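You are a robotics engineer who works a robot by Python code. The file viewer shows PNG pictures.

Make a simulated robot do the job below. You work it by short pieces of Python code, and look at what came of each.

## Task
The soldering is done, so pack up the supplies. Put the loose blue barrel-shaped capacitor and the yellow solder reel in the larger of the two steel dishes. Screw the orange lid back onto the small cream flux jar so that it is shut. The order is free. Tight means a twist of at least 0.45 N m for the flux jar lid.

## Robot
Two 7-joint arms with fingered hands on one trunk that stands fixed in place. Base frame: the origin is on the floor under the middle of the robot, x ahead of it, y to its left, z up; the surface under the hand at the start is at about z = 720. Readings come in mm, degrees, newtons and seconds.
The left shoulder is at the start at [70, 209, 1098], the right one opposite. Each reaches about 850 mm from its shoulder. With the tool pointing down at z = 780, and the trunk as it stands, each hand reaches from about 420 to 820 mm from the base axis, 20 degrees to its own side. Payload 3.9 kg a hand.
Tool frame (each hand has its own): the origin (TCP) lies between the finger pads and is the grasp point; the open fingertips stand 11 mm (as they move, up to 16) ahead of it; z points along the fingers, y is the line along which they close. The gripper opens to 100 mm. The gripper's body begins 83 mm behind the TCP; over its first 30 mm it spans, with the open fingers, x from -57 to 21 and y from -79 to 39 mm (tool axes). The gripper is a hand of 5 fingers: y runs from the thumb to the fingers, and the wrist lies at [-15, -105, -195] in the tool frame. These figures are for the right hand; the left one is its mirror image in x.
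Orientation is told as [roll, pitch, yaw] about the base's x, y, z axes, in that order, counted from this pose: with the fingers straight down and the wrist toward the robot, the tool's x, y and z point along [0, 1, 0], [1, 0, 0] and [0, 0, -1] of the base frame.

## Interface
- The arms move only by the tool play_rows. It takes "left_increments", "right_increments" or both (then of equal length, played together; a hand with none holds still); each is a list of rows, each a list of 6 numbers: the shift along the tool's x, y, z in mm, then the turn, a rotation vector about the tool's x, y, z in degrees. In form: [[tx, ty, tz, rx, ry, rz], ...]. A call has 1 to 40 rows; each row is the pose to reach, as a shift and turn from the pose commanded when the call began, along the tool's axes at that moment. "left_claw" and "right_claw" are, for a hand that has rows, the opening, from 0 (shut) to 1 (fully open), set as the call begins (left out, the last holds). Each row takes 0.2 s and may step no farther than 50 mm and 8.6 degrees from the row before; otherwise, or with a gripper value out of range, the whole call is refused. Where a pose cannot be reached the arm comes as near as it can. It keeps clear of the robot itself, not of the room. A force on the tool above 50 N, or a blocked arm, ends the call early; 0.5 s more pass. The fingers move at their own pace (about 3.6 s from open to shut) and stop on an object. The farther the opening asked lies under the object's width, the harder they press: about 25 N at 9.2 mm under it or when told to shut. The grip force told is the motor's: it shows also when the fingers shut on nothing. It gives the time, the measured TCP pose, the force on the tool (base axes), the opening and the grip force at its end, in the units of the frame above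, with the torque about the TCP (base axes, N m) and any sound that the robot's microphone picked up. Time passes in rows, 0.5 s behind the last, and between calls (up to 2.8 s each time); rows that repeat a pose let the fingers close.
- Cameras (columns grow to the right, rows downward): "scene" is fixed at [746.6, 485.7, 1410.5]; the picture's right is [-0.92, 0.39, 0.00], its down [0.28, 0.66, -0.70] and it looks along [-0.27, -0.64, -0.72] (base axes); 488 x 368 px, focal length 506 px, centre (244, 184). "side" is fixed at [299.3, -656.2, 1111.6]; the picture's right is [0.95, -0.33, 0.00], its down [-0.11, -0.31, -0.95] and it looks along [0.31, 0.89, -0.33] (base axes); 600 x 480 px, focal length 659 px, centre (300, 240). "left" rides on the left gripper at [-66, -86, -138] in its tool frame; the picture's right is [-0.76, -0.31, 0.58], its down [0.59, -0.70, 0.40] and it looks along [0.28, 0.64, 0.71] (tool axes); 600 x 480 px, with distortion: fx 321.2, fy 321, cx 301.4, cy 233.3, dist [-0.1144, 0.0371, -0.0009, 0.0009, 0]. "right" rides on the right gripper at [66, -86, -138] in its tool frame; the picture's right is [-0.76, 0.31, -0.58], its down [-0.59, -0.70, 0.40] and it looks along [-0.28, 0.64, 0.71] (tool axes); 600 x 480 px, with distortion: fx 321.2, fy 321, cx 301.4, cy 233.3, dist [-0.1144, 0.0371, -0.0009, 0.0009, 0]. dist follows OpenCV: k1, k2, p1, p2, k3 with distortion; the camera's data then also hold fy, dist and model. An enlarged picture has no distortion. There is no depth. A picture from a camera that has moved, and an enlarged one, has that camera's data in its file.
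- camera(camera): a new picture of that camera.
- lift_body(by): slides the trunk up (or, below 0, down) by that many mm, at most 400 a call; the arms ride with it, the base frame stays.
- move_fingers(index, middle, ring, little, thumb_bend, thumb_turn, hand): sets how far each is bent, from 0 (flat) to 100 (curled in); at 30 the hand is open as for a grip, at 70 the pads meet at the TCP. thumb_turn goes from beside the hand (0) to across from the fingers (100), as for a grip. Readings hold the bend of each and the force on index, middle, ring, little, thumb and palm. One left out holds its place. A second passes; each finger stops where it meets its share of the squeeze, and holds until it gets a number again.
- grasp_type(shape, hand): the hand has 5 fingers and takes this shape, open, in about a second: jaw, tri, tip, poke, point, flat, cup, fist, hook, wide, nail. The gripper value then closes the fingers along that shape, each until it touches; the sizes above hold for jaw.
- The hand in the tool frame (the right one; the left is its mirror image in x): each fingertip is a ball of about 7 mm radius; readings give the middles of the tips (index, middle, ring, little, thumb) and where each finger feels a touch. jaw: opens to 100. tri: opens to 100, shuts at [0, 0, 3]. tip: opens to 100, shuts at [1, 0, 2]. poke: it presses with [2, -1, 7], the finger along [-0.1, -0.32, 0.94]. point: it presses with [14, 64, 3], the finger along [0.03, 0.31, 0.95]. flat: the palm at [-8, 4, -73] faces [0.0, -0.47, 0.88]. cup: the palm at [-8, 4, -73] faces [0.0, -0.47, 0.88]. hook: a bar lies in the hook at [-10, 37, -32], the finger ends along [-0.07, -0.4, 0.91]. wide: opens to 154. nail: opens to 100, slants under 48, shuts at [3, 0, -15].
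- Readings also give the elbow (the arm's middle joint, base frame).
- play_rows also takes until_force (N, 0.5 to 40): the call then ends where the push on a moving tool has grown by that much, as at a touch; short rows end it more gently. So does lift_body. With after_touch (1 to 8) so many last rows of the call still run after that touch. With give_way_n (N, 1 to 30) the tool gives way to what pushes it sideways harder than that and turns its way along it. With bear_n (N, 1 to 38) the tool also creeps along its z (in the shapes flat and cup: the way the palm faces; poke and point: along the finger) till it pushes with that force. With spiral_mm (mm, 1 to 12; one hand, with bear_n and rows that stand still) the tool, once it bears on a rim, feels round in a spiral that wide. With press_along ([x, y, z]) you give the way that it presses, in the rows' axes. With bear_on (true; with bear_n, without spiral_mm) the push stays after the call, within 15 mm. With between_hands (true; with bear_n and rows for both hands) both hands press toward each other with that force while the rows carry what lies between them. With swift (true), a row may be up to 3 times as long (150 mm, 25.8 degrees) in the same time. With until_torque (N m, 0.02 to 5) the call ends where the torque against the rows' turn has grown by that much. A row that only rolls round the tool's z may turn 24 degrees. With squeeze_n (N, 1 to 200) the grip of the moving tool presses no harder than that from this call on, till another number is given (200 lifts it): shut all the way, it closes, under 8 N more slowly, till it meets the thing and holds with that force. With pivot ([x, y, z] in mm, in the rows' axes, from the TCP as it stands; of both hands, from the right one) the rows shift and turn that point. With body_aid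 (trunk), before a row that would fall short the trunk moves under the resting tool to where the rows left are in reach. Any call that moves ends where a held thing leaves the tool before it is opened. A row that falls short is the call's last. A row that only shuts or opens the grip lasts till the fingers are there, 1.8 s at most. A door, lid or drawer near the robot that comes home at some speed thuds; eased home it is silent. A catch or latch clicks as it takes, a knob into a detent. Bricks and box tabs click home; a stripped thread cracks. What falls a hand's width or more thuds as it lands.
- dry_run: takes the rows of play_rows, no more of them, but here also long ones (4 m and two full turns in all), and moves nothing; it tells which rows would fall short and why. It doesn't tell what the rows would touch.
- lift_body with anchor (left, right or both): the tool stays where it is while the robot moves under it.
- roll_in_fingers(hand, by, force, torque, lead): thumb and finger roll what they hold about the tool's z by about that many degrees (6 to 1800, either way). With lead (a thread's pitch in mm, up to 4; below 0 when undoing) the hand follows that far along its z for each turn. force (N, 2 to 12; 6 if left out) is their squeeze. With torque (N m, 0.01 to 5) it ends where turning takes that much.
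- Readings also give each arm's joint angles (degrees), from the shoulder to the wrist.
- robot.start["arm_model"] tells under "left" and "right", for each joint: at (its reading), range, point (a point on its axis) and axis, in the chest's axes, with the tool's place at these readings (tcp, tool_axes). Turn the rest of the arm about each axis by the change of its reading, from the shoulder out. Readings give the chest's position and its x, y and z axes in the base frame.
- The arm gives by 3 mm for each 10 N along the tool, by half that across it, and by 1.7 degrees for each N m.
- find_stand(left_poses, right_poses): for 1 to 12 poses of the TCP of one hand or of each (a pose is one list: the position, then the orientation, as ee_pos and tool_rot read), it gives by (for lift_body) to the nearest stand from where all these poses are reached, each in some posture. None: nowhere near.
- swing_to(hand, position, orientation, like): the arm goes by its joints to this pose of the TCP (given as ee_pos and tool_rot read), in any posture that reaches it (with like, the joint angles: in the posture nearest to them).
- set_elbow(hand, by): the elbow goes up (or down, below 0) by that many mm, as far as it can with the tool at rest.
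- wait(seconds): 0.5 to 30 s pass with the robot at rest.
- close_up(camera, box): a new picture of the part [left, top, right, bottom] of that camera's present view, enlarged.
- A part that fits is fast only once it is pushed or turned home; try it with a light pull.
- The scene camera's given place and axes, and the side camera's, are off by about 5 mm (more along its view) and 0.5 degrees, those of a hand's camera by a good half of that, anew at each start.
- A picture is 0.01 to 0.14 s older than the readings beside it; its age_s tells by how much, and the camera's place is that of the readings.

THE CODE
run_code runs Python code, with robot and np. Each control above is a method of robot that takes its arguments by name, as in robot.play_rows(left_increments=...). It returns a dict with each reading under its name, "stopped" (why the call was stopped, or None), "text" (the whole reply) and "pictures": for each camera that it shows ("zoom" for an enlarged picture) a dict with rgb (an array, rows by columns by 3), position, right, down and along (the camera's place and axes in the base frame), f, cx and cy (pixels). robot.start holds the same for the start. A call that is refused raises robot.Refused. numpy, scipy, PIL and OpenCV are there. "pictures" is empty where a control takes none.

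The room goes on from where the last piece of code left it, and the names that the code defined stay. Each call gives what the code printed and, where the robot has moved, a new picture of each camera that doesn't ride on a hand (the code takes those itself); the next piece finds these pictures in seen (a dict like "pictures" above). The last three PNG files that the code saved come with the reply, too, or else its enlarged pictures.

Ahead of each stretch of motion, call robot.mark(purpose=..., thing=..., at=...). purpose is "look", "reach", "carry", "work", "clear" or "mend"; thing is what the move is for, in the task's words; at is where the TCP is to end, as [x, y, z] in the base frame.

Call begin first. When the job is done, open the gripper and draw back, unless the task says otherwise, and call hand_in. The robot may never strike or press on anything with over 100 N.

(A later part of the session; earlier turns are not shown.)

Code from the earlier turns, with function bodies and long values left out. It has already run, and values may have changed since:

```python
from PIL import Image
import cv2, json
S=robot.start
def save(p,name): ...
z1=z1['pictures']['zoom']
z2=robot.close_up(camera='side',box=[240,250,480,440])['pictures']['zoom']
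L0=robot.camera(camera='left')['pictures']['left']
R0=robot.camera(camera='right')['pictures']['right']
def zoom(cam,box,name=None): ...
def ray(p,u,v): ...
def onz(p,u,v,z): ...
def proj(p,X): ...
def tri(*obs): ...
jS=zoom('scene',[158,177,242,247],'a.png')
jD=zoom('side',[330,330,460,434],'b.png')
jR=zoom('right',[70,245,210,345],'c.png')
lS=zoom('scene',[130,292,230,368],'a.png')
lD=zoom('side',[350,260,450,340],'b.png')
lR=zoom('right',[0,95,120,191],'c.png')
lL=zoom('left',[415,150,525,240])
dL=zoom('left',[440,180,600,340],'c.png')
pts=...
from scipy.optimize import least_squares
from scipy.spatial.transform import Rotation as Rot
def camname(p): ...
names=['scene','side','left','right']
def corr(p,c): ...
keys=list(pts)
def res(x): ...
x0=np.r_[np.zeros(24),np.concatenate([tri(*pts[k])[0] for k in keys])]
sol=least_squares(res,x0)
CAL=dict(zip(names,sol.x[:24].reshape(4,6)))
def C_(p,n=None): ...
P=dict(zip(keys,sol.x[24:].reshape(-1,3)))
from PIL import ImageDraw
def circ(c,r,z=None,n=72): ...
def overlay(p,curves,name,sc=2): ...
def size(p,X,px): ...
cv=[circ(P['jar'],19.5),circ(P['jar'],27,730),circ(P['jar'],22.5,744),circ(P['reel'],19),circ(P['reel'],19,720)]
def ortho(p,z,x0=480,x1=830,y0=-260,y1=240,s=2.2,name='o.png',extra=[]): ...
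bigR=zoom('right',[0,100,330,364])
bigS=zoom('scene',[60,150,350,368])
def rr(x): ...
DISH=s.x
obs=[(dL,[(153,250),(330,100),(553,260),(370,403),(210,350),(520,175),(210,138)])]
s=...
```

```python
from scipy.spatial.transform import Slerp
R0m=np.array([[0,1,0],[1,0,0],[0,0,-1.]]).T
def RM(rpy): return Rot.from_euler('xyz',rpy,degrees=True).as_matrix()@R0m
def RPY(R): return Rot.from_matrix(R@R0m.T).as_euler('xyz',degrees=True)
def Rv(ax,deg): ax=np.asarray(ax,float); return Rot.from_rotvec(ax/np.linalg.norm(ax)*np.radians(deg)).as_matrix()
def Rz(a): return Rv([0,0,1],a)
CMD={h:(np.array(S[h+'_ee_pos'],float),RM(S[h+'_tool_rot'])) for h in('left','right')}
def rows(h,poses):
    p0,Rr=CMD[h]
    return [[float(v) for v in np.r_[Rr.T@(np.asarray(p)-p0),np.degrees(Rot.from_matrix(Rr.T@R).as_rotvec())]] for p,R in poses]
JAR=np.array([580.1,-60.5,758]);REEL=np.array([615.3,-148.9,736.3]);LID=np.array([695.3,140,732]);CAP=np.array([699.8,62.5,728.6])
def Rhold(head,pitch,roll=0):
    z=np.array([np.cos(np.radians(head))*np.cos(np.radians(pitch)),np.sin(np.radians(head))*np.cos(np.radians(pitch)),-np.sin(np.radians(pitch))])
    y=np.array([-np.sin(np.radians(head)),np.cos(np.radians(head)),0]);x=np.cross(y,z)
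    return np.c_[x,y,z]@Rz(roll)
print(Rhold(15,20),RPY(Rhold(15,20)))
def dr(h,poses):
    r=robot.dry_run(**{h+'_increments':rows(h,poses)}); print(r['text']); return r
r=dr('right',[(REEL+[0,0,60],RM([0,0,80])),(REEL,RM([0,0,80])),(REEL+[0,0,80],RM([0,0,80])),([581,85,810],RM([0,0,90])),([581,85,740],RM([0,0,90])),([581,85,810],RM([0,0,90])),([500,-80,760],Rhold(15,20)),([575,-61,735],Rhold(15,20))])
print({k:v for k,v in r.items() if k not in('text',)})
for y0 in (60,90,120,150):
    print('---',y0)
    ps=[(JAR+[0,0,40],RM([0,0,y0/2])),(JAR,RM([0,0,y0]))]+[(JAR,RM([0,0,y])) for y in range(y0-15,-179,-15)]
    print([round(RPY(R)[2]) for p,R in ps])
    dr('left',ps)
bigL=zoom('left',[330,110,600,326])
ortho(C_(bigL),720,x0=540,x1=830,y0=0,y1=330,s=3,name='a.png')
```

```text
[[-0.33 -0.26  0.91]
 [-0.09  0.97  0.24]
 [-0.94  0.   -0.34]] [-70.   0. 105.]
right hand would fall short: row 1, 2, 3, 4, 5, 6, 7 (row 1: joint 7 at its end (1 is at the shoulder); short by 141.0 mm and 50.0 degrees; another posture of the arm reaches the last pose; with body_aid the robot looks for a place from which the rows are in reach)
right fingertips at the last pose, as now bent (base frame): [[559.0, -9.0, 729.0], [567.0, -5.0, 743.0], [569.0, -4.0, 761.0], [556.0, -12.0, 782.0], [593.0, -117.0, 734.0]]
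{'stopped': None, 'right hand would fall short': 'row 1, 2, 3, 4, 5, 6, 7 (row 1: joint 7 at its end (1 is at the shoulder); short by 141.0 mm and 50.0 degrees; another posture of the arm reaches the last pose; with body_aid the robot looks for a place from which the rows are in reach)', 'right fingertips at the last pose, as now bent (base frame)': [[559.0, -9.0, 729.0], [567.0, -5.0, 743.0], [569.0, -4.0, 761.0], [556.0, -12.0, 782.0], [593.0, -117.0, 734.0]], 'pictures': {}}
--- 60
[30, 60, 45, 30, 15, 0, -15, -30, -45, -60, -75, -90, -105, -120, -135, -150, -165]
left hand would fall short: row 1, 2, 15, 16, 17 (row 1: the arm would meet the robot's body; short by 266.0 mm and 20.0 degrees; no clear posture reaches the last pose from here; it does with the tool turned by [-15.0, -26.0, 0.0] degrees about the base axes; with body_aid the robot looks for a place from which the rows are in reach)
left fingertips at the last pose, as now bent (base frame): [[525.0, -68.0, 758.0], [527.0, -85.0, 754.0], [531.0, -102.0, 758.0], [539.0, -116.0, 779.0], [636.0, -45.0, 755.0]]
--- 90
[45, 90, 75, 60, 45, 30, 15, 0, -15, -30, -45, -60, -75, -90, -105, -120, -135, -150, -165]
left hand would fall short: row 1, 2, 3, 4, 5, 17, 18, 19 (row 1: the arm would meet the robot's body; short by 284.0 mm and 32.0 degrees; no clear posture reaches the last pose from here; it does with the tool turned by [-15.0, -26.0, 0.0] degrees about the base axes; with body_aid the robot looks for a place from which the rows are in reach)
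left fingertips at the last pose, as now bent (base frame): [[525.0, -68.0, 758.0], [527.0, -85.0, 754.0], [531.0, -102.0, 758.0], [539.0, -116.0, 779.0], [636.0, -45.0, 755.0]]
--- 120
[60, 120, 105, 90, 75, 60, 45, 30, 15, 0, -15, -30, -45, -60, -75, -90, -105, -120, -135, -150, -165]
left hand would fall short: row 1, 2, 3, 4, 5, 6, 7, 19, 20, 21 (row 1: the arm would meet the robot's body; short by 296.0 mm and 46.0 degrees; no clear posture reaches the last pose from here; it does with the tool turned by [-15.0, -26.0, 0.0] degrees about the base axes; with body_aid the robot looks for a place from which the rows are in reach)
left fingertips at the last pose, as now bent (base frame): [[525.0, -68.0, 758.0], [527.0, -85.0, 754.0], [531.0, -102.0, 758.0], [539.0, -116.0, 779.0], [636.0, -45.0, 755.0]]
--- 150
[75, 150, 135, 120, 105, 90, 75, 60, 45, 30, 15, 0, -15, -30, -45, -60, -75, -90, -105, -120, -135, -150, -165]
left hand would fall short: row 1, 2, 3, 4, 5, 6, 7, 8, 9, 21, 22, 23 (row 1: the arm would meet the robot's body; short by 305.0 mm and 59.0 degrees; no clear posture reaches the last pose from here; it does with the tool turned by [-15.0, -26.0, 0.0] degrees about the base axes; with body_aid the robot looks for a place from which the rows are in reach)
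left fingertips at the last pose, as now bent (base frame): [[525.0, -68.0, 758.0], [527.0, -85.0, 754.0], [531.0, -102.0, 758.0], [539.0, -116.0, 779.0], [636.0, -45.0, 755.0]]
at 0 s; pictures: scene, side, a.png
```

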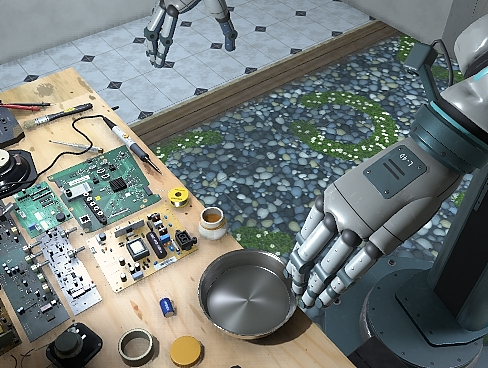

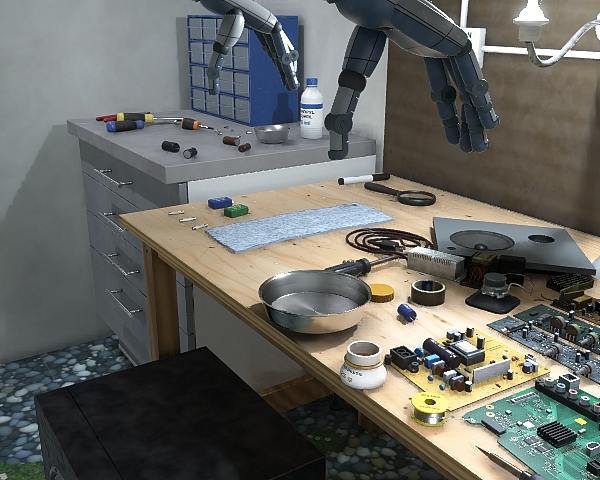

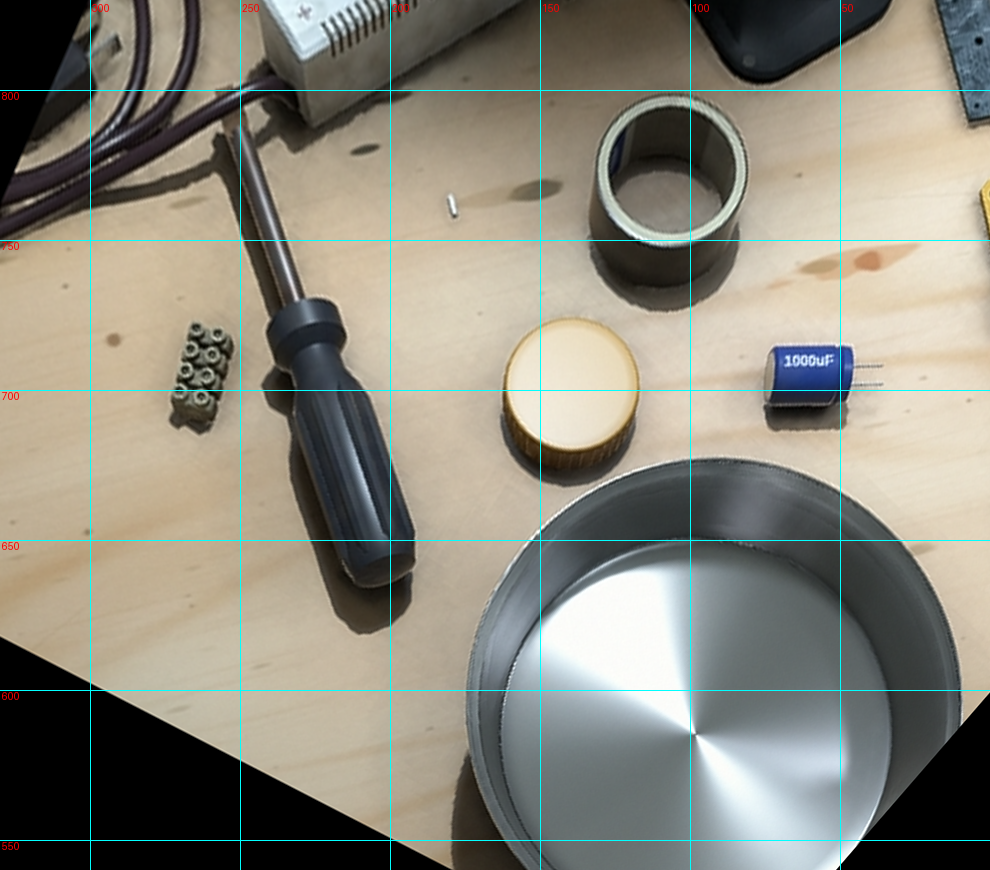

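```python
AM=S['arm_model']; CH=np.array(S['chest position'],float)
def rodr(a,t):
    K=np.array([[0,-a[2],a[1]],[a[2],0,-a[0]],[-a[1],a[0],0]]); return np.eye(3)+np.sin(t)*K+(1-np.cos(t))*K@K
AMn={h:dict(at=np.array(m['at']),rng=np.array(m['range']),pt=np.array(m['point']),ax=np.array(m['axis'])/np.linalg.norm(m['axis'],axis=1)[:,None],tcp=np.array(m['tcp']),T=Rot.from_matrix(np.array(m['tool_axes']).T).as_matrix()) for h,m in AM.items()}
def fk(h,q,ch=None):
    ch=CH if ch is None else ch
    m=AMn[h];R=np.eye(3);t=np.zeros(3);P_=[];A_=[]
    for i in range(7):
        P_.append(R@m['pt'][i]+t+ch);A_.append(R@m['ax'][i])
        Ri=rodr(m['ax'][i],np.radians(q[i]-m['at'][i])); t=t+R@(m['pt'][i]-Ri@m['pt'][i]); R=R@Ri
    return R@m['tcp']+t+ch,R@m['T'],np.array(P_),np.array(A_)
def ik(h,p,R,q0,it=60,ch=None):
    q=np.array(q0,float);m=AMn[h]
    for _ in range(it):
        pp,RR,P_,A_=fk(h,q,ch)
        e=np.r_[(p-pp)/300,Rot.from_matrix(R@RR.T).as_rotvec()]
        if np.linalg.norm(e)<1e-3: return q,True
        J=np.r_[np.cross(A_,pp-P_).T/300,A_.T]
        free=np.ones(7,bool)
        for k in range(3):
            Jf=J*free; dq=np.degrees(Jf.T@np.linalg.solve(Jf@Jf.T+1e-3*np.eye(6),e))
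            bad=((q>=m['rng'][:,1]-1e-6)&(dq>0))|((q<=m['rng'][:,0]+1e-6)&(dq<0))
            if not bad.any(): break
            free&=~bad
        dq*=min(1,20/max(np.abs(dq).max(),1e-9)); q=np.clip(q+dq,m['rng'][:,0],m['rng'][:,1])
    return q,False
rng=np.random.default_rng(0)
def allik(h,p,R,n=80):
    out=[]
    for _ in range(n):
        q,ok=ik(h,np.array(p,float),R,rng.uniform(*AMn[h]['rng'].T))
        if ok and all(np.abs(q-o).max()>25 for o in out): out.append(q)
    out.sort(key=lambda q:(np.sign(q[5]),q[0]))
    for q in out: print('  ',np.round(q).astype(int),'elbow',np.round(fk(h,q)[2][3]).astype(int),'j6',np.round(fk(h,q)[2][5]).astype(int))
    return out
for nm,p,R in [('reel80',REEL,RM([0,0,80])),('reel40',REEL,RM([0,0,40])),('reel-75',REEL,RM([0,0,-75])),('dish40',[581,85,740],RM([0,0,40])),('hold',[578,-61,735],Rhold(15,20))]:
    print(nm); allik('right',p,R)
```

```text
reel80
   [ 45  25 147  61 -78 -96 -39] elbow [ 279 -315  928] j6 [ 612 -255  931]
   [  46  -15 -146   61 -132 -127  -50] elbow [ 290 -152  919] j6 [ 612 -255  931]
   [ 71  38  94  61 -45 -68 -51] elbow [ 303 -362 1019] j6 [ 612 -255  931]
   [ 97  28  42  61   2 -53 -77] elbow [ 334 -330 1108] j6 [ 612 -255  931]
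   [103  20  23  61  28 -53 -89] elbow [ 344 -296 1134] j6 [ 612 -255  931]
   [ 106    7    3   61   59  -60 -100] elbow [ 353 -246 1149] j6 [ 612 -255  931]
   [  46  -15 -145   61  -43  127   40] elbow [ 291 -149  921] j6 [ 612 -255  931]
   [ 54  33 126  61  67  84  89] elbow [ 287 -344  962] j6 [ 612 -255  931]
   [ 67  37 100  61  92  71  91] elbow [ 300 -361 1008] j6 [ 612 -255  931]
   [ 86  35  65  61 127  58  86] elbow [ 320 -354 1070] j6 [ 612 -255  931]
   [  97  -18  -41   61 -112   87   29] elbow [ 350 -138 1111] j6 [ 612 -255  931]
   [ 98  27  38  61 159  53  73] elbow [ 336 -325 1113] j6 [ 612 -255  931]
   [ 105   13   11   61 -164   56   54] elbow [ 350 -268 1145] j6 [ 612 -255  931]
   [ 105   -1  -10   61 -138   67   40] elbow [ 356 -210 1147] j6 [ 612 -255  931]
reel40
   [  33   32  147   85 -106  -74    4] elbow [ 230 -349  901] j6 [ 544 -228  931]
   [ 51  45 118  85 -97 -58   7] elbow [ 252 -393  967] j6 [ 544 -228  931]
   [ 81  47  76  85 -84 -37   8] elbow [ 283 -402 1056] j6 [ 544 -228  931]
   [101  38  45  85 -64 -19  -3] elbow [ 308 -372 1125] j6 [ 544 -228  931]
   [108  32  32  85 -39 -12 -23] elbow [ 319 -347 1153] j6 [ 544 -228  931]
   [ 110  -23  -28   85  123  -54 -101] elbow [ 333 -110 1167] j6 [ 544 -228  931]
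   [111  26  25  85  -2  -9 -54] elbow [ 326 -326 1170] j6 [ 544 -228  931]
   [ 115   15   12   85   62  -15 -103] elbow [ 335 -279 1192] j6 [ 544 -228  931]
   [ 34  33 146  85  33  74 143] elbow [ 231 -352  904] j6 [ 544 -228  931]
   [ 74  48  85  85  72  41 167] elbow [ 276 -404 1037] j6 [ 544 -228  931]
   [101  39  46  85 104  20 168] elbow [ 307 -374 1122] j6 [ 544 -228  931]
   [108  32  33  85 134  12 152] elbow [ 319 -348 1152] j6 [ 544 -228  931]
   [110 -23 -27  85 -86  53  51] elbow [ 334 -112 1169] j6 [ 544 -228  931]
   [111  28  26  85 163  10 130] elbow [ 324 -331 1166] j6 [ 544 -228  931]
   [ 116    7    4   85 -110   22   58] elbow [ 339 -244 1200] j6 [ 544 -228  931]
reel-75
   [  55   16  118   67 -110 -136  164] elbow [ 311 -263  947] j6 [574 -51 931]
   [  84   18   70   67  -81 -111  167] elbow [ 350 -271 1058] j6 [574 -51 931]
   [105   0  29  67 -54 -80 156] elbow [ 356 -195 1146] j6 [574 -51 931]
   [110 -22  -1  67 -21 -60 138] elbow [ 332 -103 1162] j6 [574 -51 931]
   [  47   10  132   67  -50  139 -129] elbow [ 294 -240  917] j6 [574 -51 931]
   [  66   19   99   67   -9  128 -105] elbow [ 329 -278  988] j6 [574 -51 931]
   [ 85  17  67  67  31 109 -84] elbow [ 352 -269 1065] j6 [574 -51 931]
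   [104   1  31  67  78  82 -70] elbow [ 356 -201 1142] j6 [574 -51 931]
   [110 -21   0  67 125  61 -74] elbow [ 333 -106 1162] j6 [574 -51 931]
dish40
   [  45   12  123   80 -124  -73   33] elbow [ 286 -245  908] j6 [510   6 935]
   [  98    9   52   80 -101  -29   58] elbow [ 358 -234 1118] j6 [510   6 935]
   [ 115  -15   20   80  124   -1 -145] elbow [ 332 -125 1190] j6 [510   6 935]
   [ 117  -20   15   80  100   -6 -112] elbow [ 322 -103 1194] j6 [510   6 935]
   [ 30  -3 146  80  -6  83 152] elbow [ 237 -180  864] j6 [510   6 935]
   [  60   18  103   80   30   62 -172] elbow [ 318 -271  962] j6 [510   6 935]
   [  88   15   66   80   55   39 -147] elbow [ 354 -260 1075] j6 [510   6 935]
   [114 -13  22  80  55   1 -79] elbow [ 335 -133 1188] j6 [510   6 935]
   [115 -14  21  80  15   1 -38] elbow [ 333 -130 1189] j6 [510   6 935]
   [115 -14  21  80 -32   1   9] elbow [ 332 -128 1190] j6 [510   6 935]
   [117 -20  16  80 -81   6  63] elbow [ 323 -106 1194] j6 [510   6 935]
hold
   [  32   50  116   97  -31  -11 -172] elbow [ 189 -413  930] j6 [ 433 -209  816]
   [ 36  51 110  97 -11  -9 170] elbow [ 198 -417  942] j6 [ 433 -209  816]
   [ 58  53  82  97  63 -15 111] elbow [ 237 -421  991] j6 [ 433 -209  816]
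   [ 92  38  37  97 107 -42 106] elbow [ 308 -374 1083] j6 [ 433 -209  816]
   [105   6   5  97 141 -77 128] elbow [ 355 -237 1143] j6 [ 433 -209  816]
   [ 19  44 133  97 108  19  26] elbow [ 163 -395  896] j6 [ 433 -209  816]
   [ 34  51 113  97 152  10  -4] elbow [ 193 -415  935] j6 [ 433 -209  816]
   [  54   53   88   97 -133   13  -70] elbow [ 229 -421  981] j6 [ 433 -209  816]
   [ 86  43  45  97 -99  36 -95] elbow [ 293 -392 1063] j6 [ 433 -209  816]
   [105  -9  -7  97 -76  90 -92] elbow [ 354 -169 1142] j6 [ 433 -209  816]
at 0 s; pictures: none, as the robot has not moved
```

```python
def drs(h,poses):
    r=robot.dry_run(**{h+'_increments':rows(h,poses)}); return r['text'].split('\n')[0]
for y1,y2 in [(15,15),(0,15),(0,0),(-15,0),(-15,-15),(-15,20),(-40,-10),(-40,20),(-75,-20),(-90,0)]:
    print(y1,y2,drs('right',[(REEL+[0,0,60],RM([0,0,y1])),(REEL,RM([0,0,y1])),(REEL+[0,0,70],RM([0,0,y1])),([581,80,800],RM([0,0,y2])),([581,80,740],RM([0,0,y2]))])[:170])
for y1,y2,y3 in [(0,0,-90),(0,0,45),(0,-20,-75),(0,0,60)]:
    print(y1,y2,y3,drs('left',[(CAP+[0,0,60],RM([0,0,y1])),(CAP,RM([0,0,y1])),(CAP+[0,0,70],RM([0,0,y1])),([581,120,800],RM([0,0,y2])),([581,120,740],RM([0,0,y2])),([581,120,800],RM([0,0,y2])),(LID+[0,0,60],RM([0,0,y3])),(LID,RM([0,0,y3]))])[:200])
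def track(h,poses,q0,n=8):
    q=np.array(q0,float);p0,Rr=fk(h,q)[:2]
    for p,R in poses:
        sl=Slerp([0,1],Rot.from_matrix([Rr,R]));p=np.asarray(p,float)
        for t in np.linspace(0,1,n+1)[1:]: q,ok=ik(h,p0+(p-p0)*t,sl(t).as_matrix(),q)
        P_=fk(h,q)[2]
        print(np.round(p),np.round(RPY(R)),ok,np.round(q).astype(int),'elb',np.round(P_[3]),'j6',np.round(P_[5])); p0,Rr=p,R
    return q
qL=track('left',[(CAP,RM([0,0,0])),([581,120,740],RM([0,0,0])),(LID,RM([0,0,45])),(JAR,RM([0,0,45])),(JAR,RM([0,0,90]))]+[(JAR,RM([0,0,y])) for y in range(60,-181,-30)],S['left_joint angles'])
qR=track('right',[(REEL,RM([0,0,-15])),([581,80,740],RM([0,0,0])),([581,80,810],RM([0,0,0])),([500,-80,760],Rhold(15,20)),([575,-61,735],Rhold(15,20))],S['right_joint angles'],20)
```

```text
15 15 every row is in reach
0 15 every row is in reach
0 0 every row is in reach
-15 0 every row is in reach
-15 -15 every row is in reach
-15 20 every row is in reach
-40 -10 every row is in reach
-40 20 every row is in reach
-75 -20 every row is in reach
-90 0 every row is in reach
0 0 -90 left hand would fall short: row 1, 7, 8 (row 1: the arm would meet the robot's body; short by 36.0 mm and 0.0 degrees; no clear posture reaches the last pose from here; it does with the tool turned by
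0 0 45 left hand would fall short: row 1 (row 1: the arm would meet the robot's body; short by 36.0 mm and 0.0 degrees; another posture of the arm reaches the last pose; with body_aid the robot looks for a p
0 -20 -75 left hand would fall short: row 1, 8 (row 1: the arm would meet the robot's body; short by 36.0 mm and 0.0 degrees; the last pose is in reach with the trunk moved by -50.0 mm; with body_aid the robot 
0 0 60 left hand would fall short: row 1 (row 1: the arm would meet the robot's body; short by 36.0 mm and 0.0 degrees; another posture of the arm reaches the last pose; with body_aid the robot looks for a p
[700.  62. 729.] [0. 0. 0.] True [105 -23 -11  61  17 -10  14] elb [ 336.  101. 1140.] j6 [595.  78. 924.]
[581. 120. 740.] [0. 0. 0.] True [125 -15   2 101   5  16   2] elb [ 316.  134. 1233.] j6 [476. 135. 935.]
[695. 140. 732.] [ 0.  0. 45.] True [103 -13   4  55 113  46 -93] elb [ 350.  142. 1133.] j6 [610.  76. 927.]
[580. -60. 758.] [ 0.  0. 45.] True [109 -23  31  65  87  73 -77] elb [ 323.   81. 1160.] j6 [ 495. -124.  953.]
[580. -60. 758.] [ 0.  0. 90.] False [ 74 -23  90  24   4 133 -92] elb [ 313.   68. 1027.] j6 [ 556. -157.  956.]
[580. -60. 758.] [ 0.  0. 60.] True [  73   -8   88   53    1  126 -102] elb [ 339.  138. 1017.] j6 [ 515. -144.  953.]
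[580. -60. 758.] [ 0.  0. 30.] True [  72    5   88   75    2  110 -112] elb [ 345.  204. 1008.] j6 [ 482. -100.  953.]
[580. -60. 758.] [0. 0. 0.] True [  69   16   91   86    8   88 -128] elb [336. 260. 997.] j6 [475. -46. 953.]
[580. -60. 758.] [  0.   0. -30.] True [  67   23   95   87   27   65 -155] elb [326. 294. 994.] j6 [496.   5. 953.]
[580. -60. 758.] [  0.   0. -60.] False [ 101   20   52   83   83   23 -172] elb [ 346.  286. 1136.] j6 [541.  66. 968.]
[580. -60. 758.] [  0.   0. -90.] False [ 125   26   30   91   83    4 -167] elb [ 302.  323. 1228.] j6 [ 547.  181. 1042.]
[580. -60. 758.] [   0.    0. -120.] True [ 91 -16   7  27  57 -90 -88] elb [ 346.  125. 1074.] j6 [646.  23. 953.]
[580. -60. 758.] [   0.    0. -150.] False [  89  -18    4   22   56 -108  -98] elb [ 343.  118. 1064.] j6 [648.  13. 961.]
[580. -60. 758.] [   0.    0. -180.] False [  90  -23  -11   22   60 -118 -117] elb [ 338.  101. 1069.] j6 [643.  -8. 972.]
[ 615. -149.  736.] [  0.   0. -15.] True [112  18  29  93  48  44 -80] elb [ 337. -287. 1180.] j6 [ 510. -136.  931.]
[581.  80. 740.] [0. 0. 0.] True [106  -6  41  80  57  50 -88] elb [ 349. -158. 1156.] j6 [476.  65. 935.]
[581.  80. 810.] [0. 0. 0.] True [115  -3  45  86  63  53 -95] elb [ 338. -173. 1201.] j6 [ 476.   65. 1005.]
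[500. -80. 760.] [-70.   0. 105.] True [ 111  -11   -8  116  -80  104 -106] elb [ 346. -159. 1172.] j6 [ 355. -228.  841.]
[575. -61. 735.] [-70.   0. 105.] True [104 -13 -10  98 -74  94 -92] elb [ 351. -150. 1139.] j6 [ 430. -209.  816.]
at 0 s; pictures: scene, side
```

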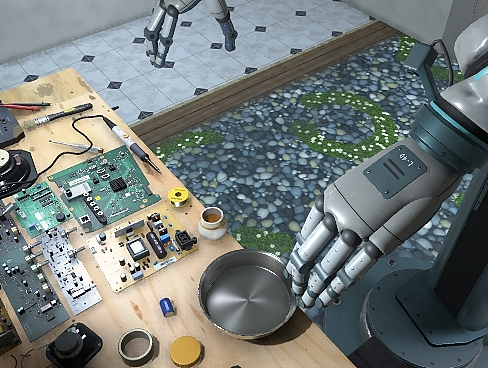

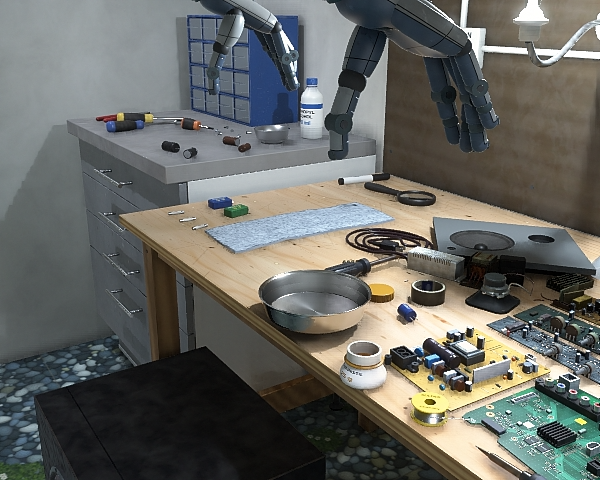

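```python
LAST=S
def show(r,hs=('left','right')):
    print('t',r['time_s'],'stopped:',r['stopped'],'chest',r.get('chest position'))
    for h in hs:
        print(' ',h,{k[len(h)+1:]:v for k,v in r.items() if k.startswith(h+'_')})
    for k,v in r.items():
        if not k.startswith(('left_','right_','chest','trunk')) and k not in('text','pictures','stopped','time_s'): print('  *',k,v)
def path(h,wps,v=42,w=8,blend=35,acc=0.34,start=None,vend=0.0):
    W=[start or CMD[h]]+[(np.asarray(p,float),R) for p,R in wps]
    def lerp(a,b,t): return (a[0]+(b[0]-a[0])*t, a[1]@Rot.from_rotvec(Rot.from_matrix(a[1].T@b[1]).as_rotvec()*t).as_matrix())
    D=[W[0]];cur=W[0]
    for i in range(1,len(W)):
        if i<len(W)-1:
            l1=np.linalg.norm(W[i][0]-W[i-1][0]);l2=np.linalg.norm(W[i+1][0]-W[i][0])
            a=lerp(W[i],W[i-1],min(.5,blend/max(l1,1e-6)));b=lerp(W[i],W[i+1],min(.5,blend/max(l2,1e-6)))
            D+=[lerp(cur,a,t) for t in np.linspace(0,1,30)[1:]]
            D+=[lerp(lerp(a,W[i],t),lerp(W[i],b,t),t) for t in np.linspace(0,1,20)[1:]];cur=b
        else: D+=[lerp(cur,W[i],t) for t in np.linspace(0,1,30)[1:]]
    c=np.r_[0,np.cumsum([max(np.linalg.norm(b[0]-a[0])/v,np.degrees(Rot.from_matrix(a[1].T@b[1]).magnitude())/w,1e-9) for a,b in zip(D,D[1:])])]
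    n=1
    while True:
        st=np.array([min(1,acc*(i+.7),vend+acc*.7*(n-i-.4)) for i in range(n)])
        if st.sum()>=c[-1]: break
        n+=1
    s=np.cumsum(st)*c[-1]/st.sum();out=[]
    for x in s:
        j=min(max(np.searchsorted(c,x),1),len(c)-1);out.append(lerp(D[j-1],D[j],min(1,(x-c[j-1])/(c[j]-c[j-1]))))
    return out
def meas(h,r=None):
    r=r or LAST; return np.array(r[h+'_ee_pos'],float),RM(r[h+'_tool_rot'])
def sync(h): CMD[h]=meas(h)
def play(h,poses,claw=None,quiet=False,**kw):
    global LAST
    a={h+'_increments':rows(h,poses)}
    if claw is not None: a[h+'_claw']=float(claw)
    r=robot.play_rows(**a,**kw); LAST=r
    if r['stopped'] or any(k in kw for k in('bear_n','give_way_n')) or np.linalg.norm(meas(h)[0]-poses[-1][0])>4: sync(h)
    else: CMD[h]=(np.asarray(poses[-1][0],float),poses[-1][1])
    if not quiet: show(r,[h])
    return r
def tips(h,r=None):
    r=r or LAST;p,R=meas(h,r);return p+np.array(r[h+'_fingertips'])@R.T
Rr_=RM([0,0,-14])
robot.mark(purpose='reach',thing='yellow solder reel',at=[615,-149,735])
LAST=robot.grasp_type(shape='tip',hand='right'); show(LAST,['right'])
sync('right')
ps=path('right',[(REEL+[-3,0,90],Rr_),(REEL+[0,0,35],Rr_)])
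print(len(ps),drs('right',ps))
r=play('right',ps,claw=0.55)
print(tips('right'))
R1=robot.camera(camera='right')['pictures']['right'];save(R1,'a.png')
s1=zoom('side',[340,290,520,434],'b.png')
```

```text
t 0.9 stopped: None chest [0.1, -0.9, 1098.5]
  right {'ee_pos': [561.7, -161.7, 1007.9], 'tool_rot': [0.1, 0.0, 1.6], 'wrist_force': [0.5, 0.1, 0.2], 'wrist_torque': [-0.01, 0.02, -0.03], 'finger_gap': 99.6, 'grip_force': 0.1, 'shape': 'tip', 'bend': [30.0, 90.0, 90.0, 92.0, 29.0, 98.0], 'finger forces': [0.1, 0.0, 0.0, 0.0, 0.0, 0.0], 'fingertips': [[0.9, 55.1, -1.0], [-9.1, -10.4, -30.5], [-23.6, -15.9, -35.4], [-35.5, -14.7, -41.8], [0.1, -58.3, 3.1]], 'joint angles': [154.2, 37.4, 31.0, 111.8, 86.0, 51.2, -136.0], 'elbow': [197.1, -371.2, 1301.0]}
10 every row is in reach
t 3.4 stopped: None chest [0.0, -1.0, 1098.5]
  right {'ee_pos': [615.1, -148.9, 769.5], 'tool_rot': [-0.3, 0.1, -13.5], 'wrist_force': [-0.3, 0.7, -0.7], 'wrist_torque': [0.0, -0.02, 0.01], 'finger_gap': 56.9, 'grip_force': 0.1, 'shape': 'tip', 'bend': [47.0, 91.0, 94.0, 96.0, 49.0, 100.0], 'finger forces': [0.1, 0.0, 0.0, 0.0, 0.0, 0.0], 'fingertips': [[-0.4, 33.4, 3.6], [-8.6, -10.7, -31.1], [-24.0, -16.5, -40.7], [-34.2, -14.2, -49.1], [-0.8, -34.7, 2.9]], 'joint angles': [118.3, 18.7, 27.8, 95.7, 53.6, 42.8, -84.0], 'elbow': [326.6, -286.3, 1206.4]}
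  * right joints allow a turn about the tool's z of [110.0, -130.0]
[[ 647.47 -157.1   765.84]
 [ 602.78 -154.62  800.66]
 [ 593.57 -168.19  810.35]
 [ 593.45 -178.61  818.8 ]
 [ 581.16 -141.59  766.66]]
at 3 s; pictures: scene, side, a.png, b.png
```

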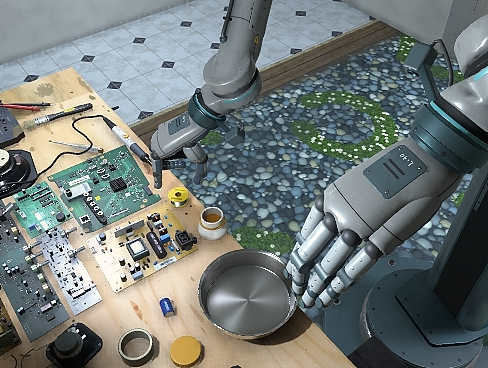

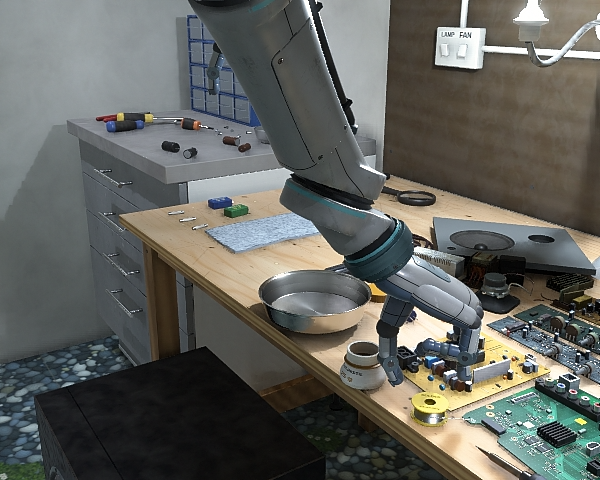

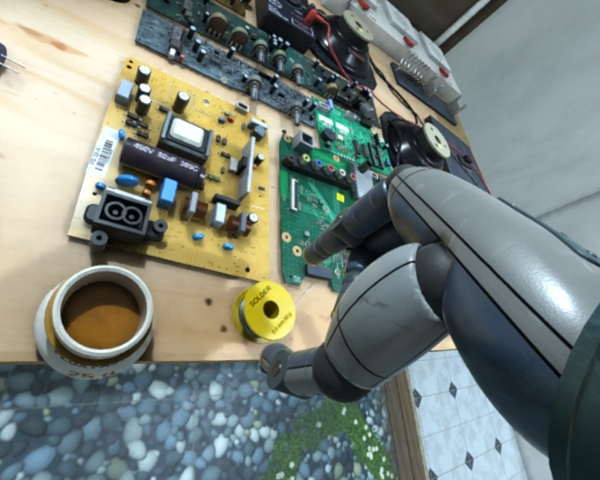

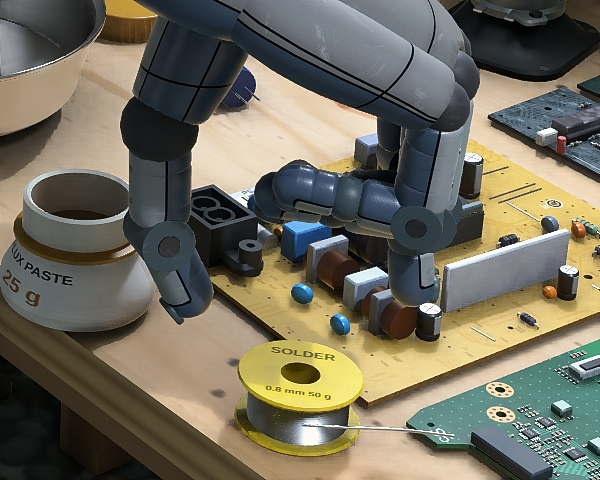

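```python
e1=zoom('right',[195,245,335,357]); e2=zoom('right',[15,215,200,390])
cv=[circ(JAR,19),circ(JAR,26,728),circ(JAR,22.5,745),circ(REEL,19),circ(REEL,19,720),np.array([P[k] for k in('k1','k2','hole','post1','post2')])]
T=tips('right')
def ball(p,c,r=7):
    d=c-p['position'];d/=np.linalg.norm(d);a=np.cross(d,[0,0,1]);a/=np.linalg.norm(a);b=np.cross(d,a);t=np.linspace(0,2*np.pi,30)[:,None];return c+r*(a*np.cos(t)+b*np.sin(t))
overlay(C_(e1,'right'),cv+[ball(e1,T[0]),ball(e1,T[4])],'a.png');overlay(C_(e2,'right'),cv,'b.png')
overlay(C_(s1),[ball(s1,t) for t in T],'c.png')
```

```text
at 3 s; pictures: a.png, b.png, c.png
```

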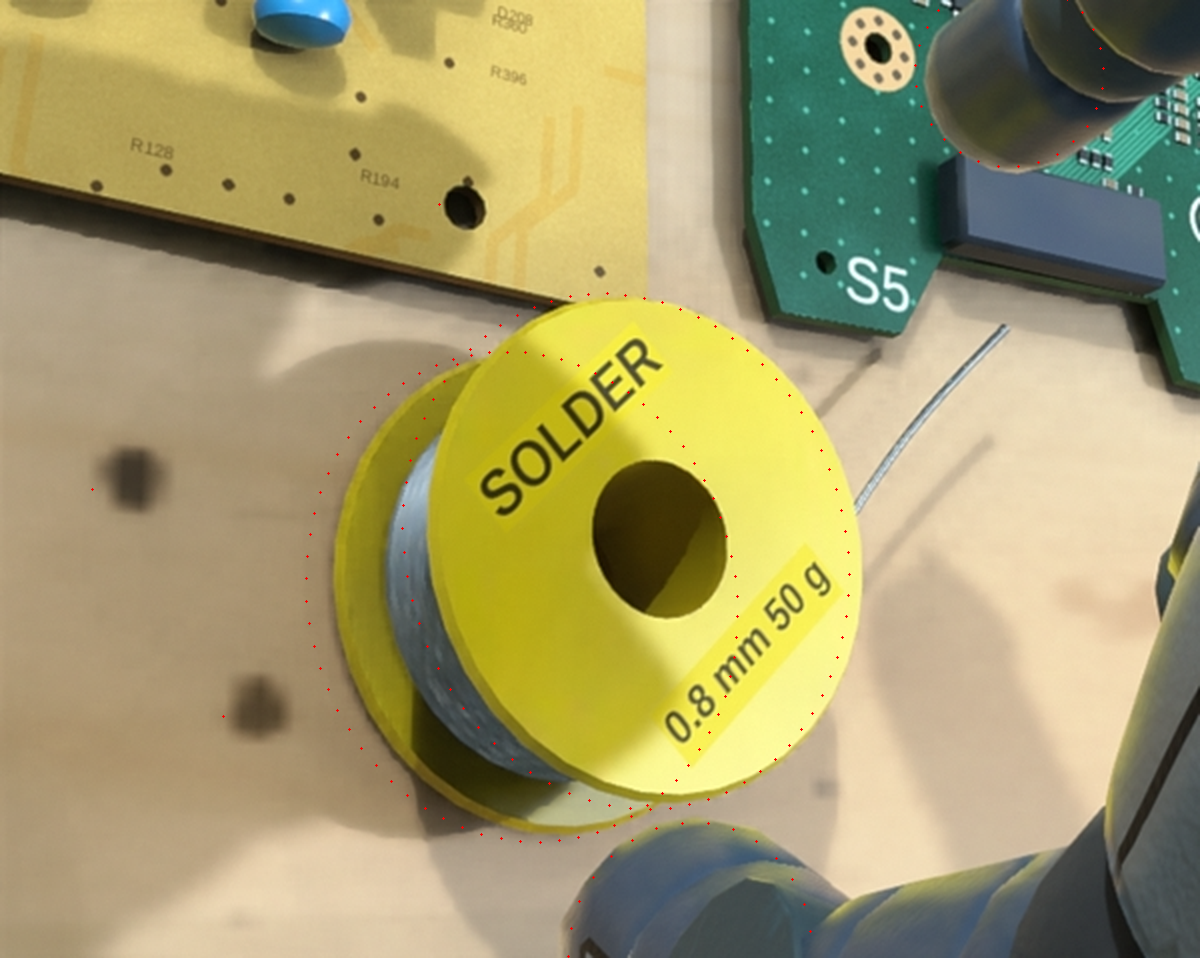

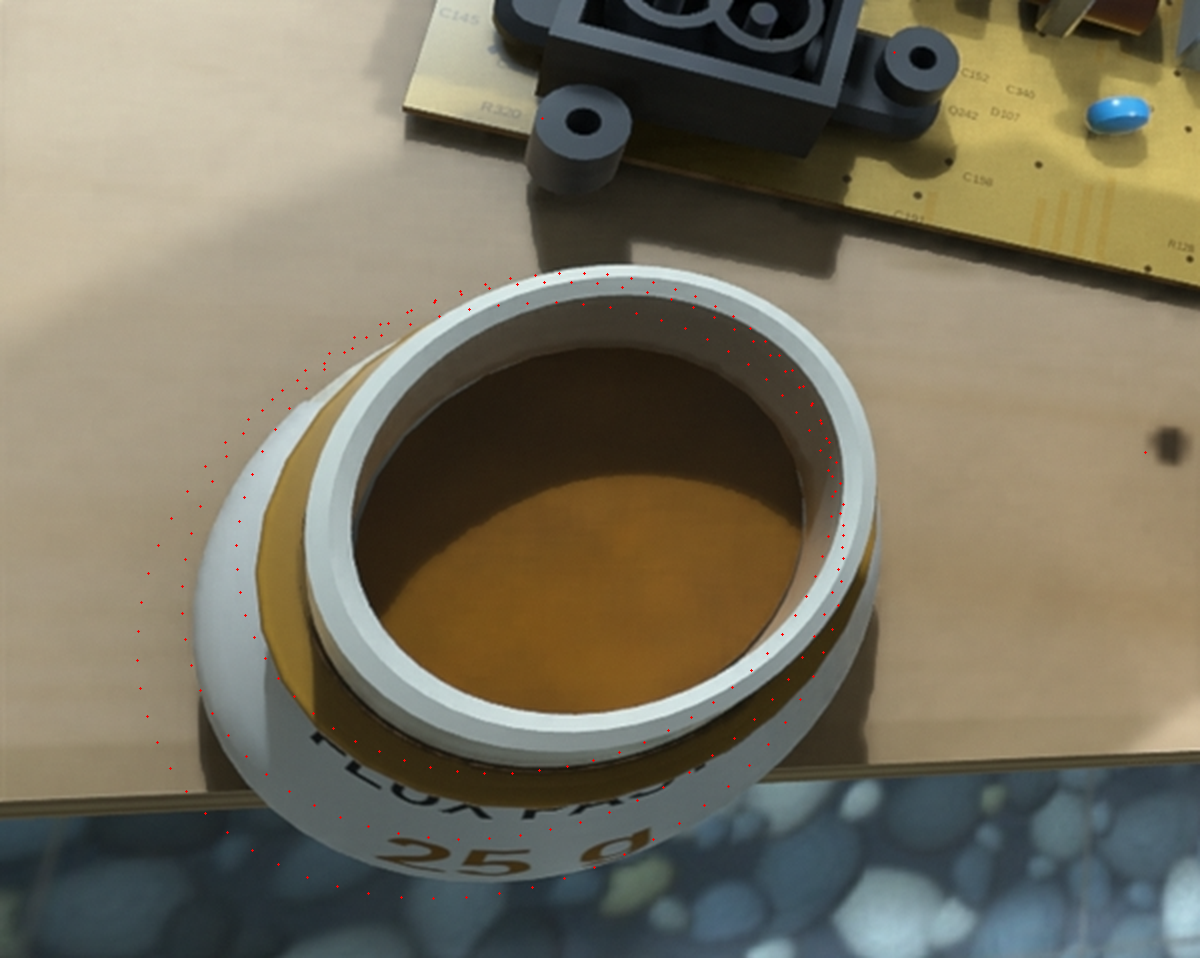

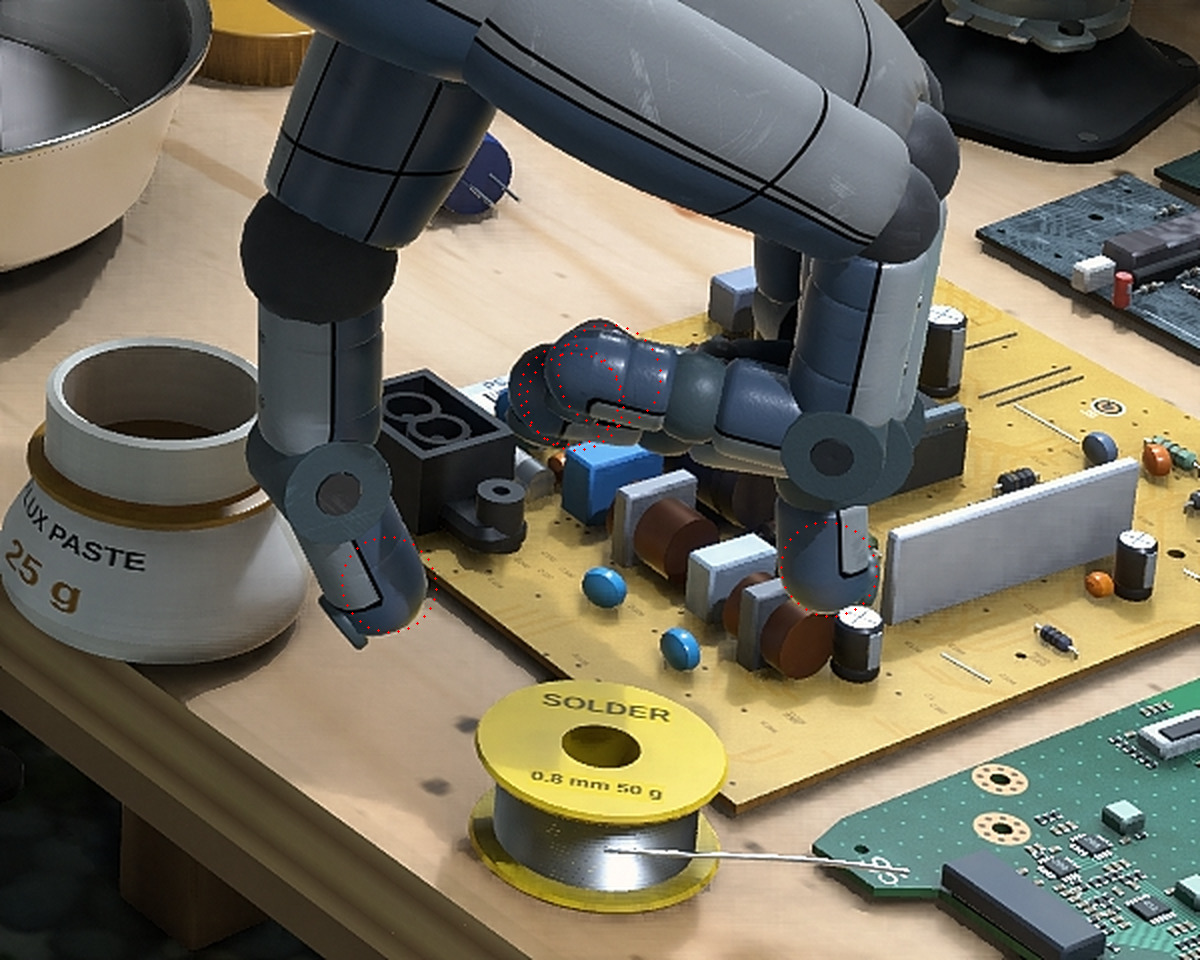

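```python
OBS={k:[(p,camname(p),u,v,1.5) for p,u,v in o] for k,o in pts.items()}
for k,(u,v) in dict(reel=(659,538),k1=(132,478),k2=(259,707),hole=(465,207)).items(): OBS[k].append((e1,'right',u/2,v/2,2))
for k,(u,v) in dict(post1=(583,121),post2=(923,58),k1=(1168,445)).items(): OBS[k].append((e2,'right',u/2,v/2,2))
KNOWN=[(T[0],e1,'right',1017/2,78/2,4),(T[0],s1,'side',826/2,566/2,3),(T[4],s1,'side',380/2,587/2,4)]
def BA():
    global CAL,P
    keys=list(OBS)
    def res(x):
        C=x[:24].reshape(4,6);PP=x[24:].reshape(-1,3);r=[]
        for i,n in enumerate(names): r+=list(C[i]/(np.array([3,3,6,.3,.3,.3])*(1 if i<2 else .55)))
        for k,X in zip(keys,PP):
            for p,n,u,v,s in OBS[k]: r+=list((proj(corr(p,C[names.index(n)]),X)[0]-[u,v])/s)
            if k in('k1','k2'): r.append((X[2]-720)/2)
        for X,p,n,u,v,s in KNOWN: r+=list((proj(corr(p,C[names.index(n)]),X)[0]-[u,v])/s)
        return np.array(r)
    x0=np.r_[np.concatenate([CAL[n] for n in names]),np.concatenate([tri(*[(o[0],o[2],o[3]) for o in OBS[k]])[0] for k in keys])]
    sol=least_squares(res,x0,loss='soft_l1')
    CAL=dict(zip(names,sol.x[:24].reshape(4,6)));P=dict(zip(keys,sol.x[24:].reshape(-1,3)))
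    print(CAL,sol.cost);print(P)
BA()
print(e1['position'],R1['position'],meas('right')[0]+meas('right')[1]@[66,-86,-138], R0['position'], np.array(S['right_ee_pos'])+RM(S['right_tool_rot'])@[66,-86,-138])
cv=[circ(P['jar'],19),circ(P['jar'],26,728),circ(P['jar'],22.5,745),np.array([P[k] for k in('k1','k2','hole','post1','post2')])]
overlay(C_(e2,'right'),cv,'b.png')
```

```text
{'scene': array([-1.01, -1.49,  5.32,  0.18, -0.34, -0.08]), 'side': array([-0.34, -0.43, -0.93, -0.14, -0.07, -0.58]), 'left': array([-0.25, -0.93, -5.53,  0.1 ,  0.04,  0.01]), 'right': array([-3.86, -0.87, -3.59, -0.06,  0.52, -0.08])} 21.159676860611327
{'reel': array([ 615.51, -149.91,  736.39]), 'jar': array([580.29, -61.42, 757.78]), 'lid': array([695.83, 139.21, 731.11]), 'tape': array([758.06, 108.29, 741.25]), 'lead1': array([703.88,  37.68, 728.14]), 'lead2': array([698.03,  37.43, 727.92]), 'hole': array([ 642.12, -133.96,  722.79]), 'k1': array([ 612.75, -114.65,  719.5 ]), 'k2': array([ 599.67, -128.64,  719.34]), 'post1': array([619.91, -44.17, 733.07]), 'post2': array([641.29, -70.19, 733.23]), 'fuse': array([759.77, 176.63, 721.93]), 'dishc': array([581.76,  99.74, 732.99])}
[547.4 -62.7 907.4] [547.4 -62.7 907.4] [547.29 -64.   907.3 ] [ 473.6  -96.1 1146.1] [ 474.    -98.27 1146.01]
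at 3 s; pictures: b.png
```

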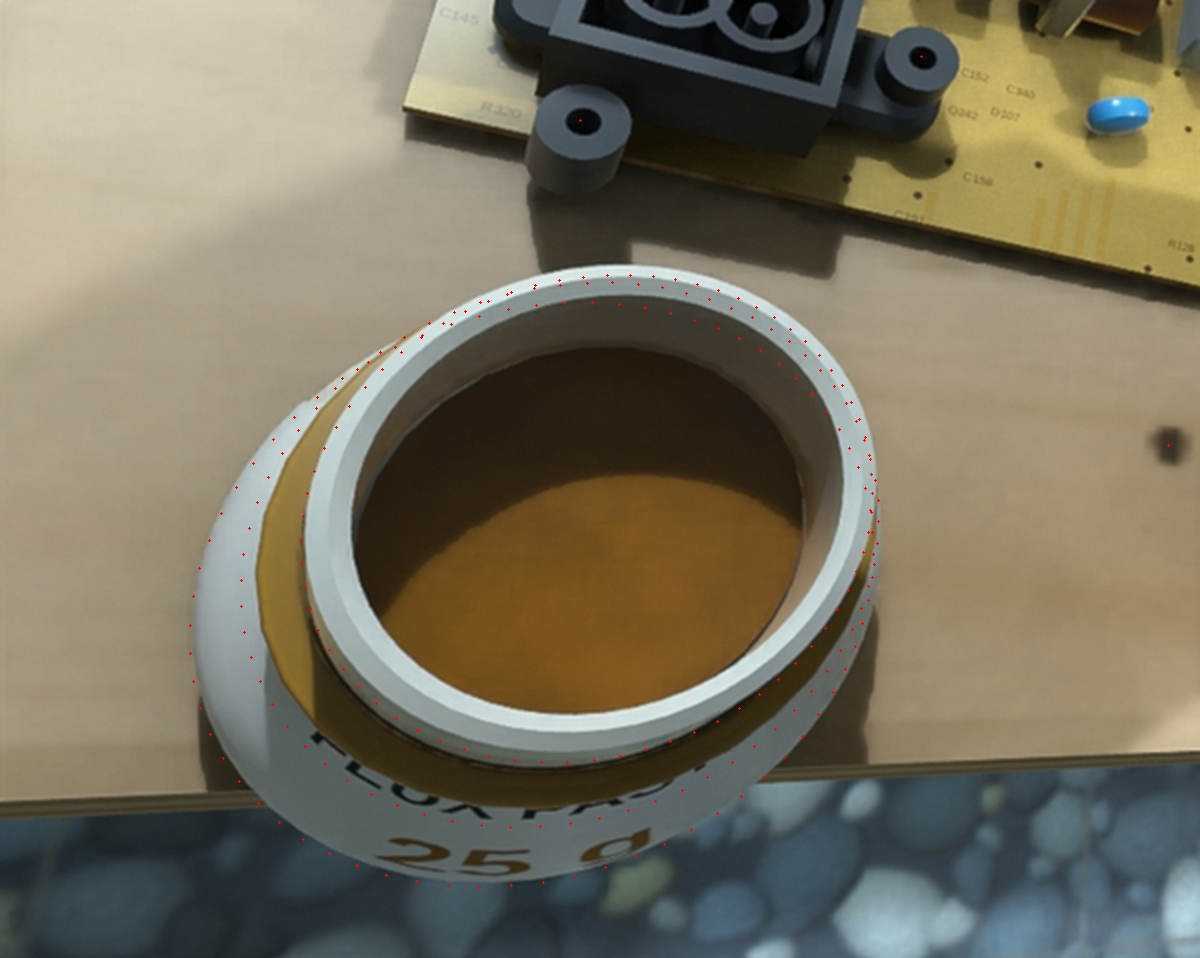

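```python
REEL=P['reel'].copy();JAR=np.array([581.0,-61.4,757.8])
g=np.array([616.2,-149.7,734.5])
robot.mark(purpose='reach',thing='yellow solder reel',at=g.tolist())
r=play('right',path('right',[(g,Rr_)],v=14),claw=0.50,until_force=6)
print(tips('right'))
if not r['stopped']:
    r=play('right',[CMD['right']],claw=0,squeeze_n=12)
    print(tips('right'))
save(robot.camera(camera='right')['pictures']['right'],'a.png')
s1=zoom('side',[340,310,520,454],'b.png')
```

```text
t 5.4 stopped: None chest [0.1, -0.9, 1098.5]
  right {'ee_pos': [617.8, -149.3, 733.1], 'tool_rot': [-0.3, 0.1, -13.5], 'wrist_force': [0.0, -0.5, 0.4], 'wrist_torque': [0.01, -0.01, 0.02], 'finger_gap': 53.3, 'grip_force': 0.0, 'shape': 'tip', 'bend': [49.0, 91.0, 94.0, 96.0, 52.0, 100.0], 'finger forces': [0.5, 0.0, 0.0, 0.0, 0.1, 0.1], 'fingertips': [[-0.6, 31.0, 3.9], [-9.1, -10.8, -32.4], [-24.0, -16.5, -40.7], [-33.9, -15.5, -48.4], [0.4, -32.8, 2.6]], 'touch': [[-1.7, 36.8, 10.1], None, None, None, None], 'joint angles': [112.4, 17.4, 27.6, 91.9, 48.9, 41.6, -79.5], 'elbow': [338.8, -282.2, 1181.8]}
  * right joints allow a turn about the tool's z of [100.0, -120.0]
[[ 647.79 -157.14  729.15]
 [ 605.27 -155.48  765.57]
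 [ 596.27 -168.59  773.95]
 [ 594.96 -178.42  781.7 ]
 [ 585.99 -141.27  730.56]]
t 7.5 stopped: None chest [0.2, -0.9, 1098.5]
  right {'ee_pos': [617.7, -149.3, 733.1], 'tool_rot': [-0.3, 0.1, -13.5], 'wrist_force': [-0.2, -0.2, 0.8], 'mean force': [-0.2, 0.14, 0.21], 'wrist_torque': [0.01, -0.04, -0.03], 'finger_gap': 40.9, 'grip_force': 12.2, 'shape': 'tip', 'bend': [50.0, 97.0, 98.0, 100.0, 61.0, 100.0], 'finger forces': [9.0, 0.1, 0.1, 0.0, 8.6, 0.0], 'fingertips': [[0.2, 29.0, 3.9], [-8.0, -14.6, -42.5], [-22.6, -18.2, -48.5], [-32.2, -18.4, -57.6], [0.8, -17.0, 2.2]], 'touch': [[0.9, 25.2, 0.1], None, None, None, [-0.1, -12.1, 2.3]], 'joint angles': [112.4, 17.4, 27.6, 92.0, 48.9, 41.7, -79.4], 'elbow': [338.8, -282.2, 1181.8]}
  * right joints allow a turn about the tool's z of [100.0, -120.0]
[[ 645.93 -155.89  729.15]
 [ 601.76 -153.47  775.67]
 [ 594.87 -166.8   781.75]
 [ 592.46 -176.04  790.9 ]
 [ 601.35 -144.56  730.93]]
at 7 s; pictures: scene, side, a.png, b.png
```

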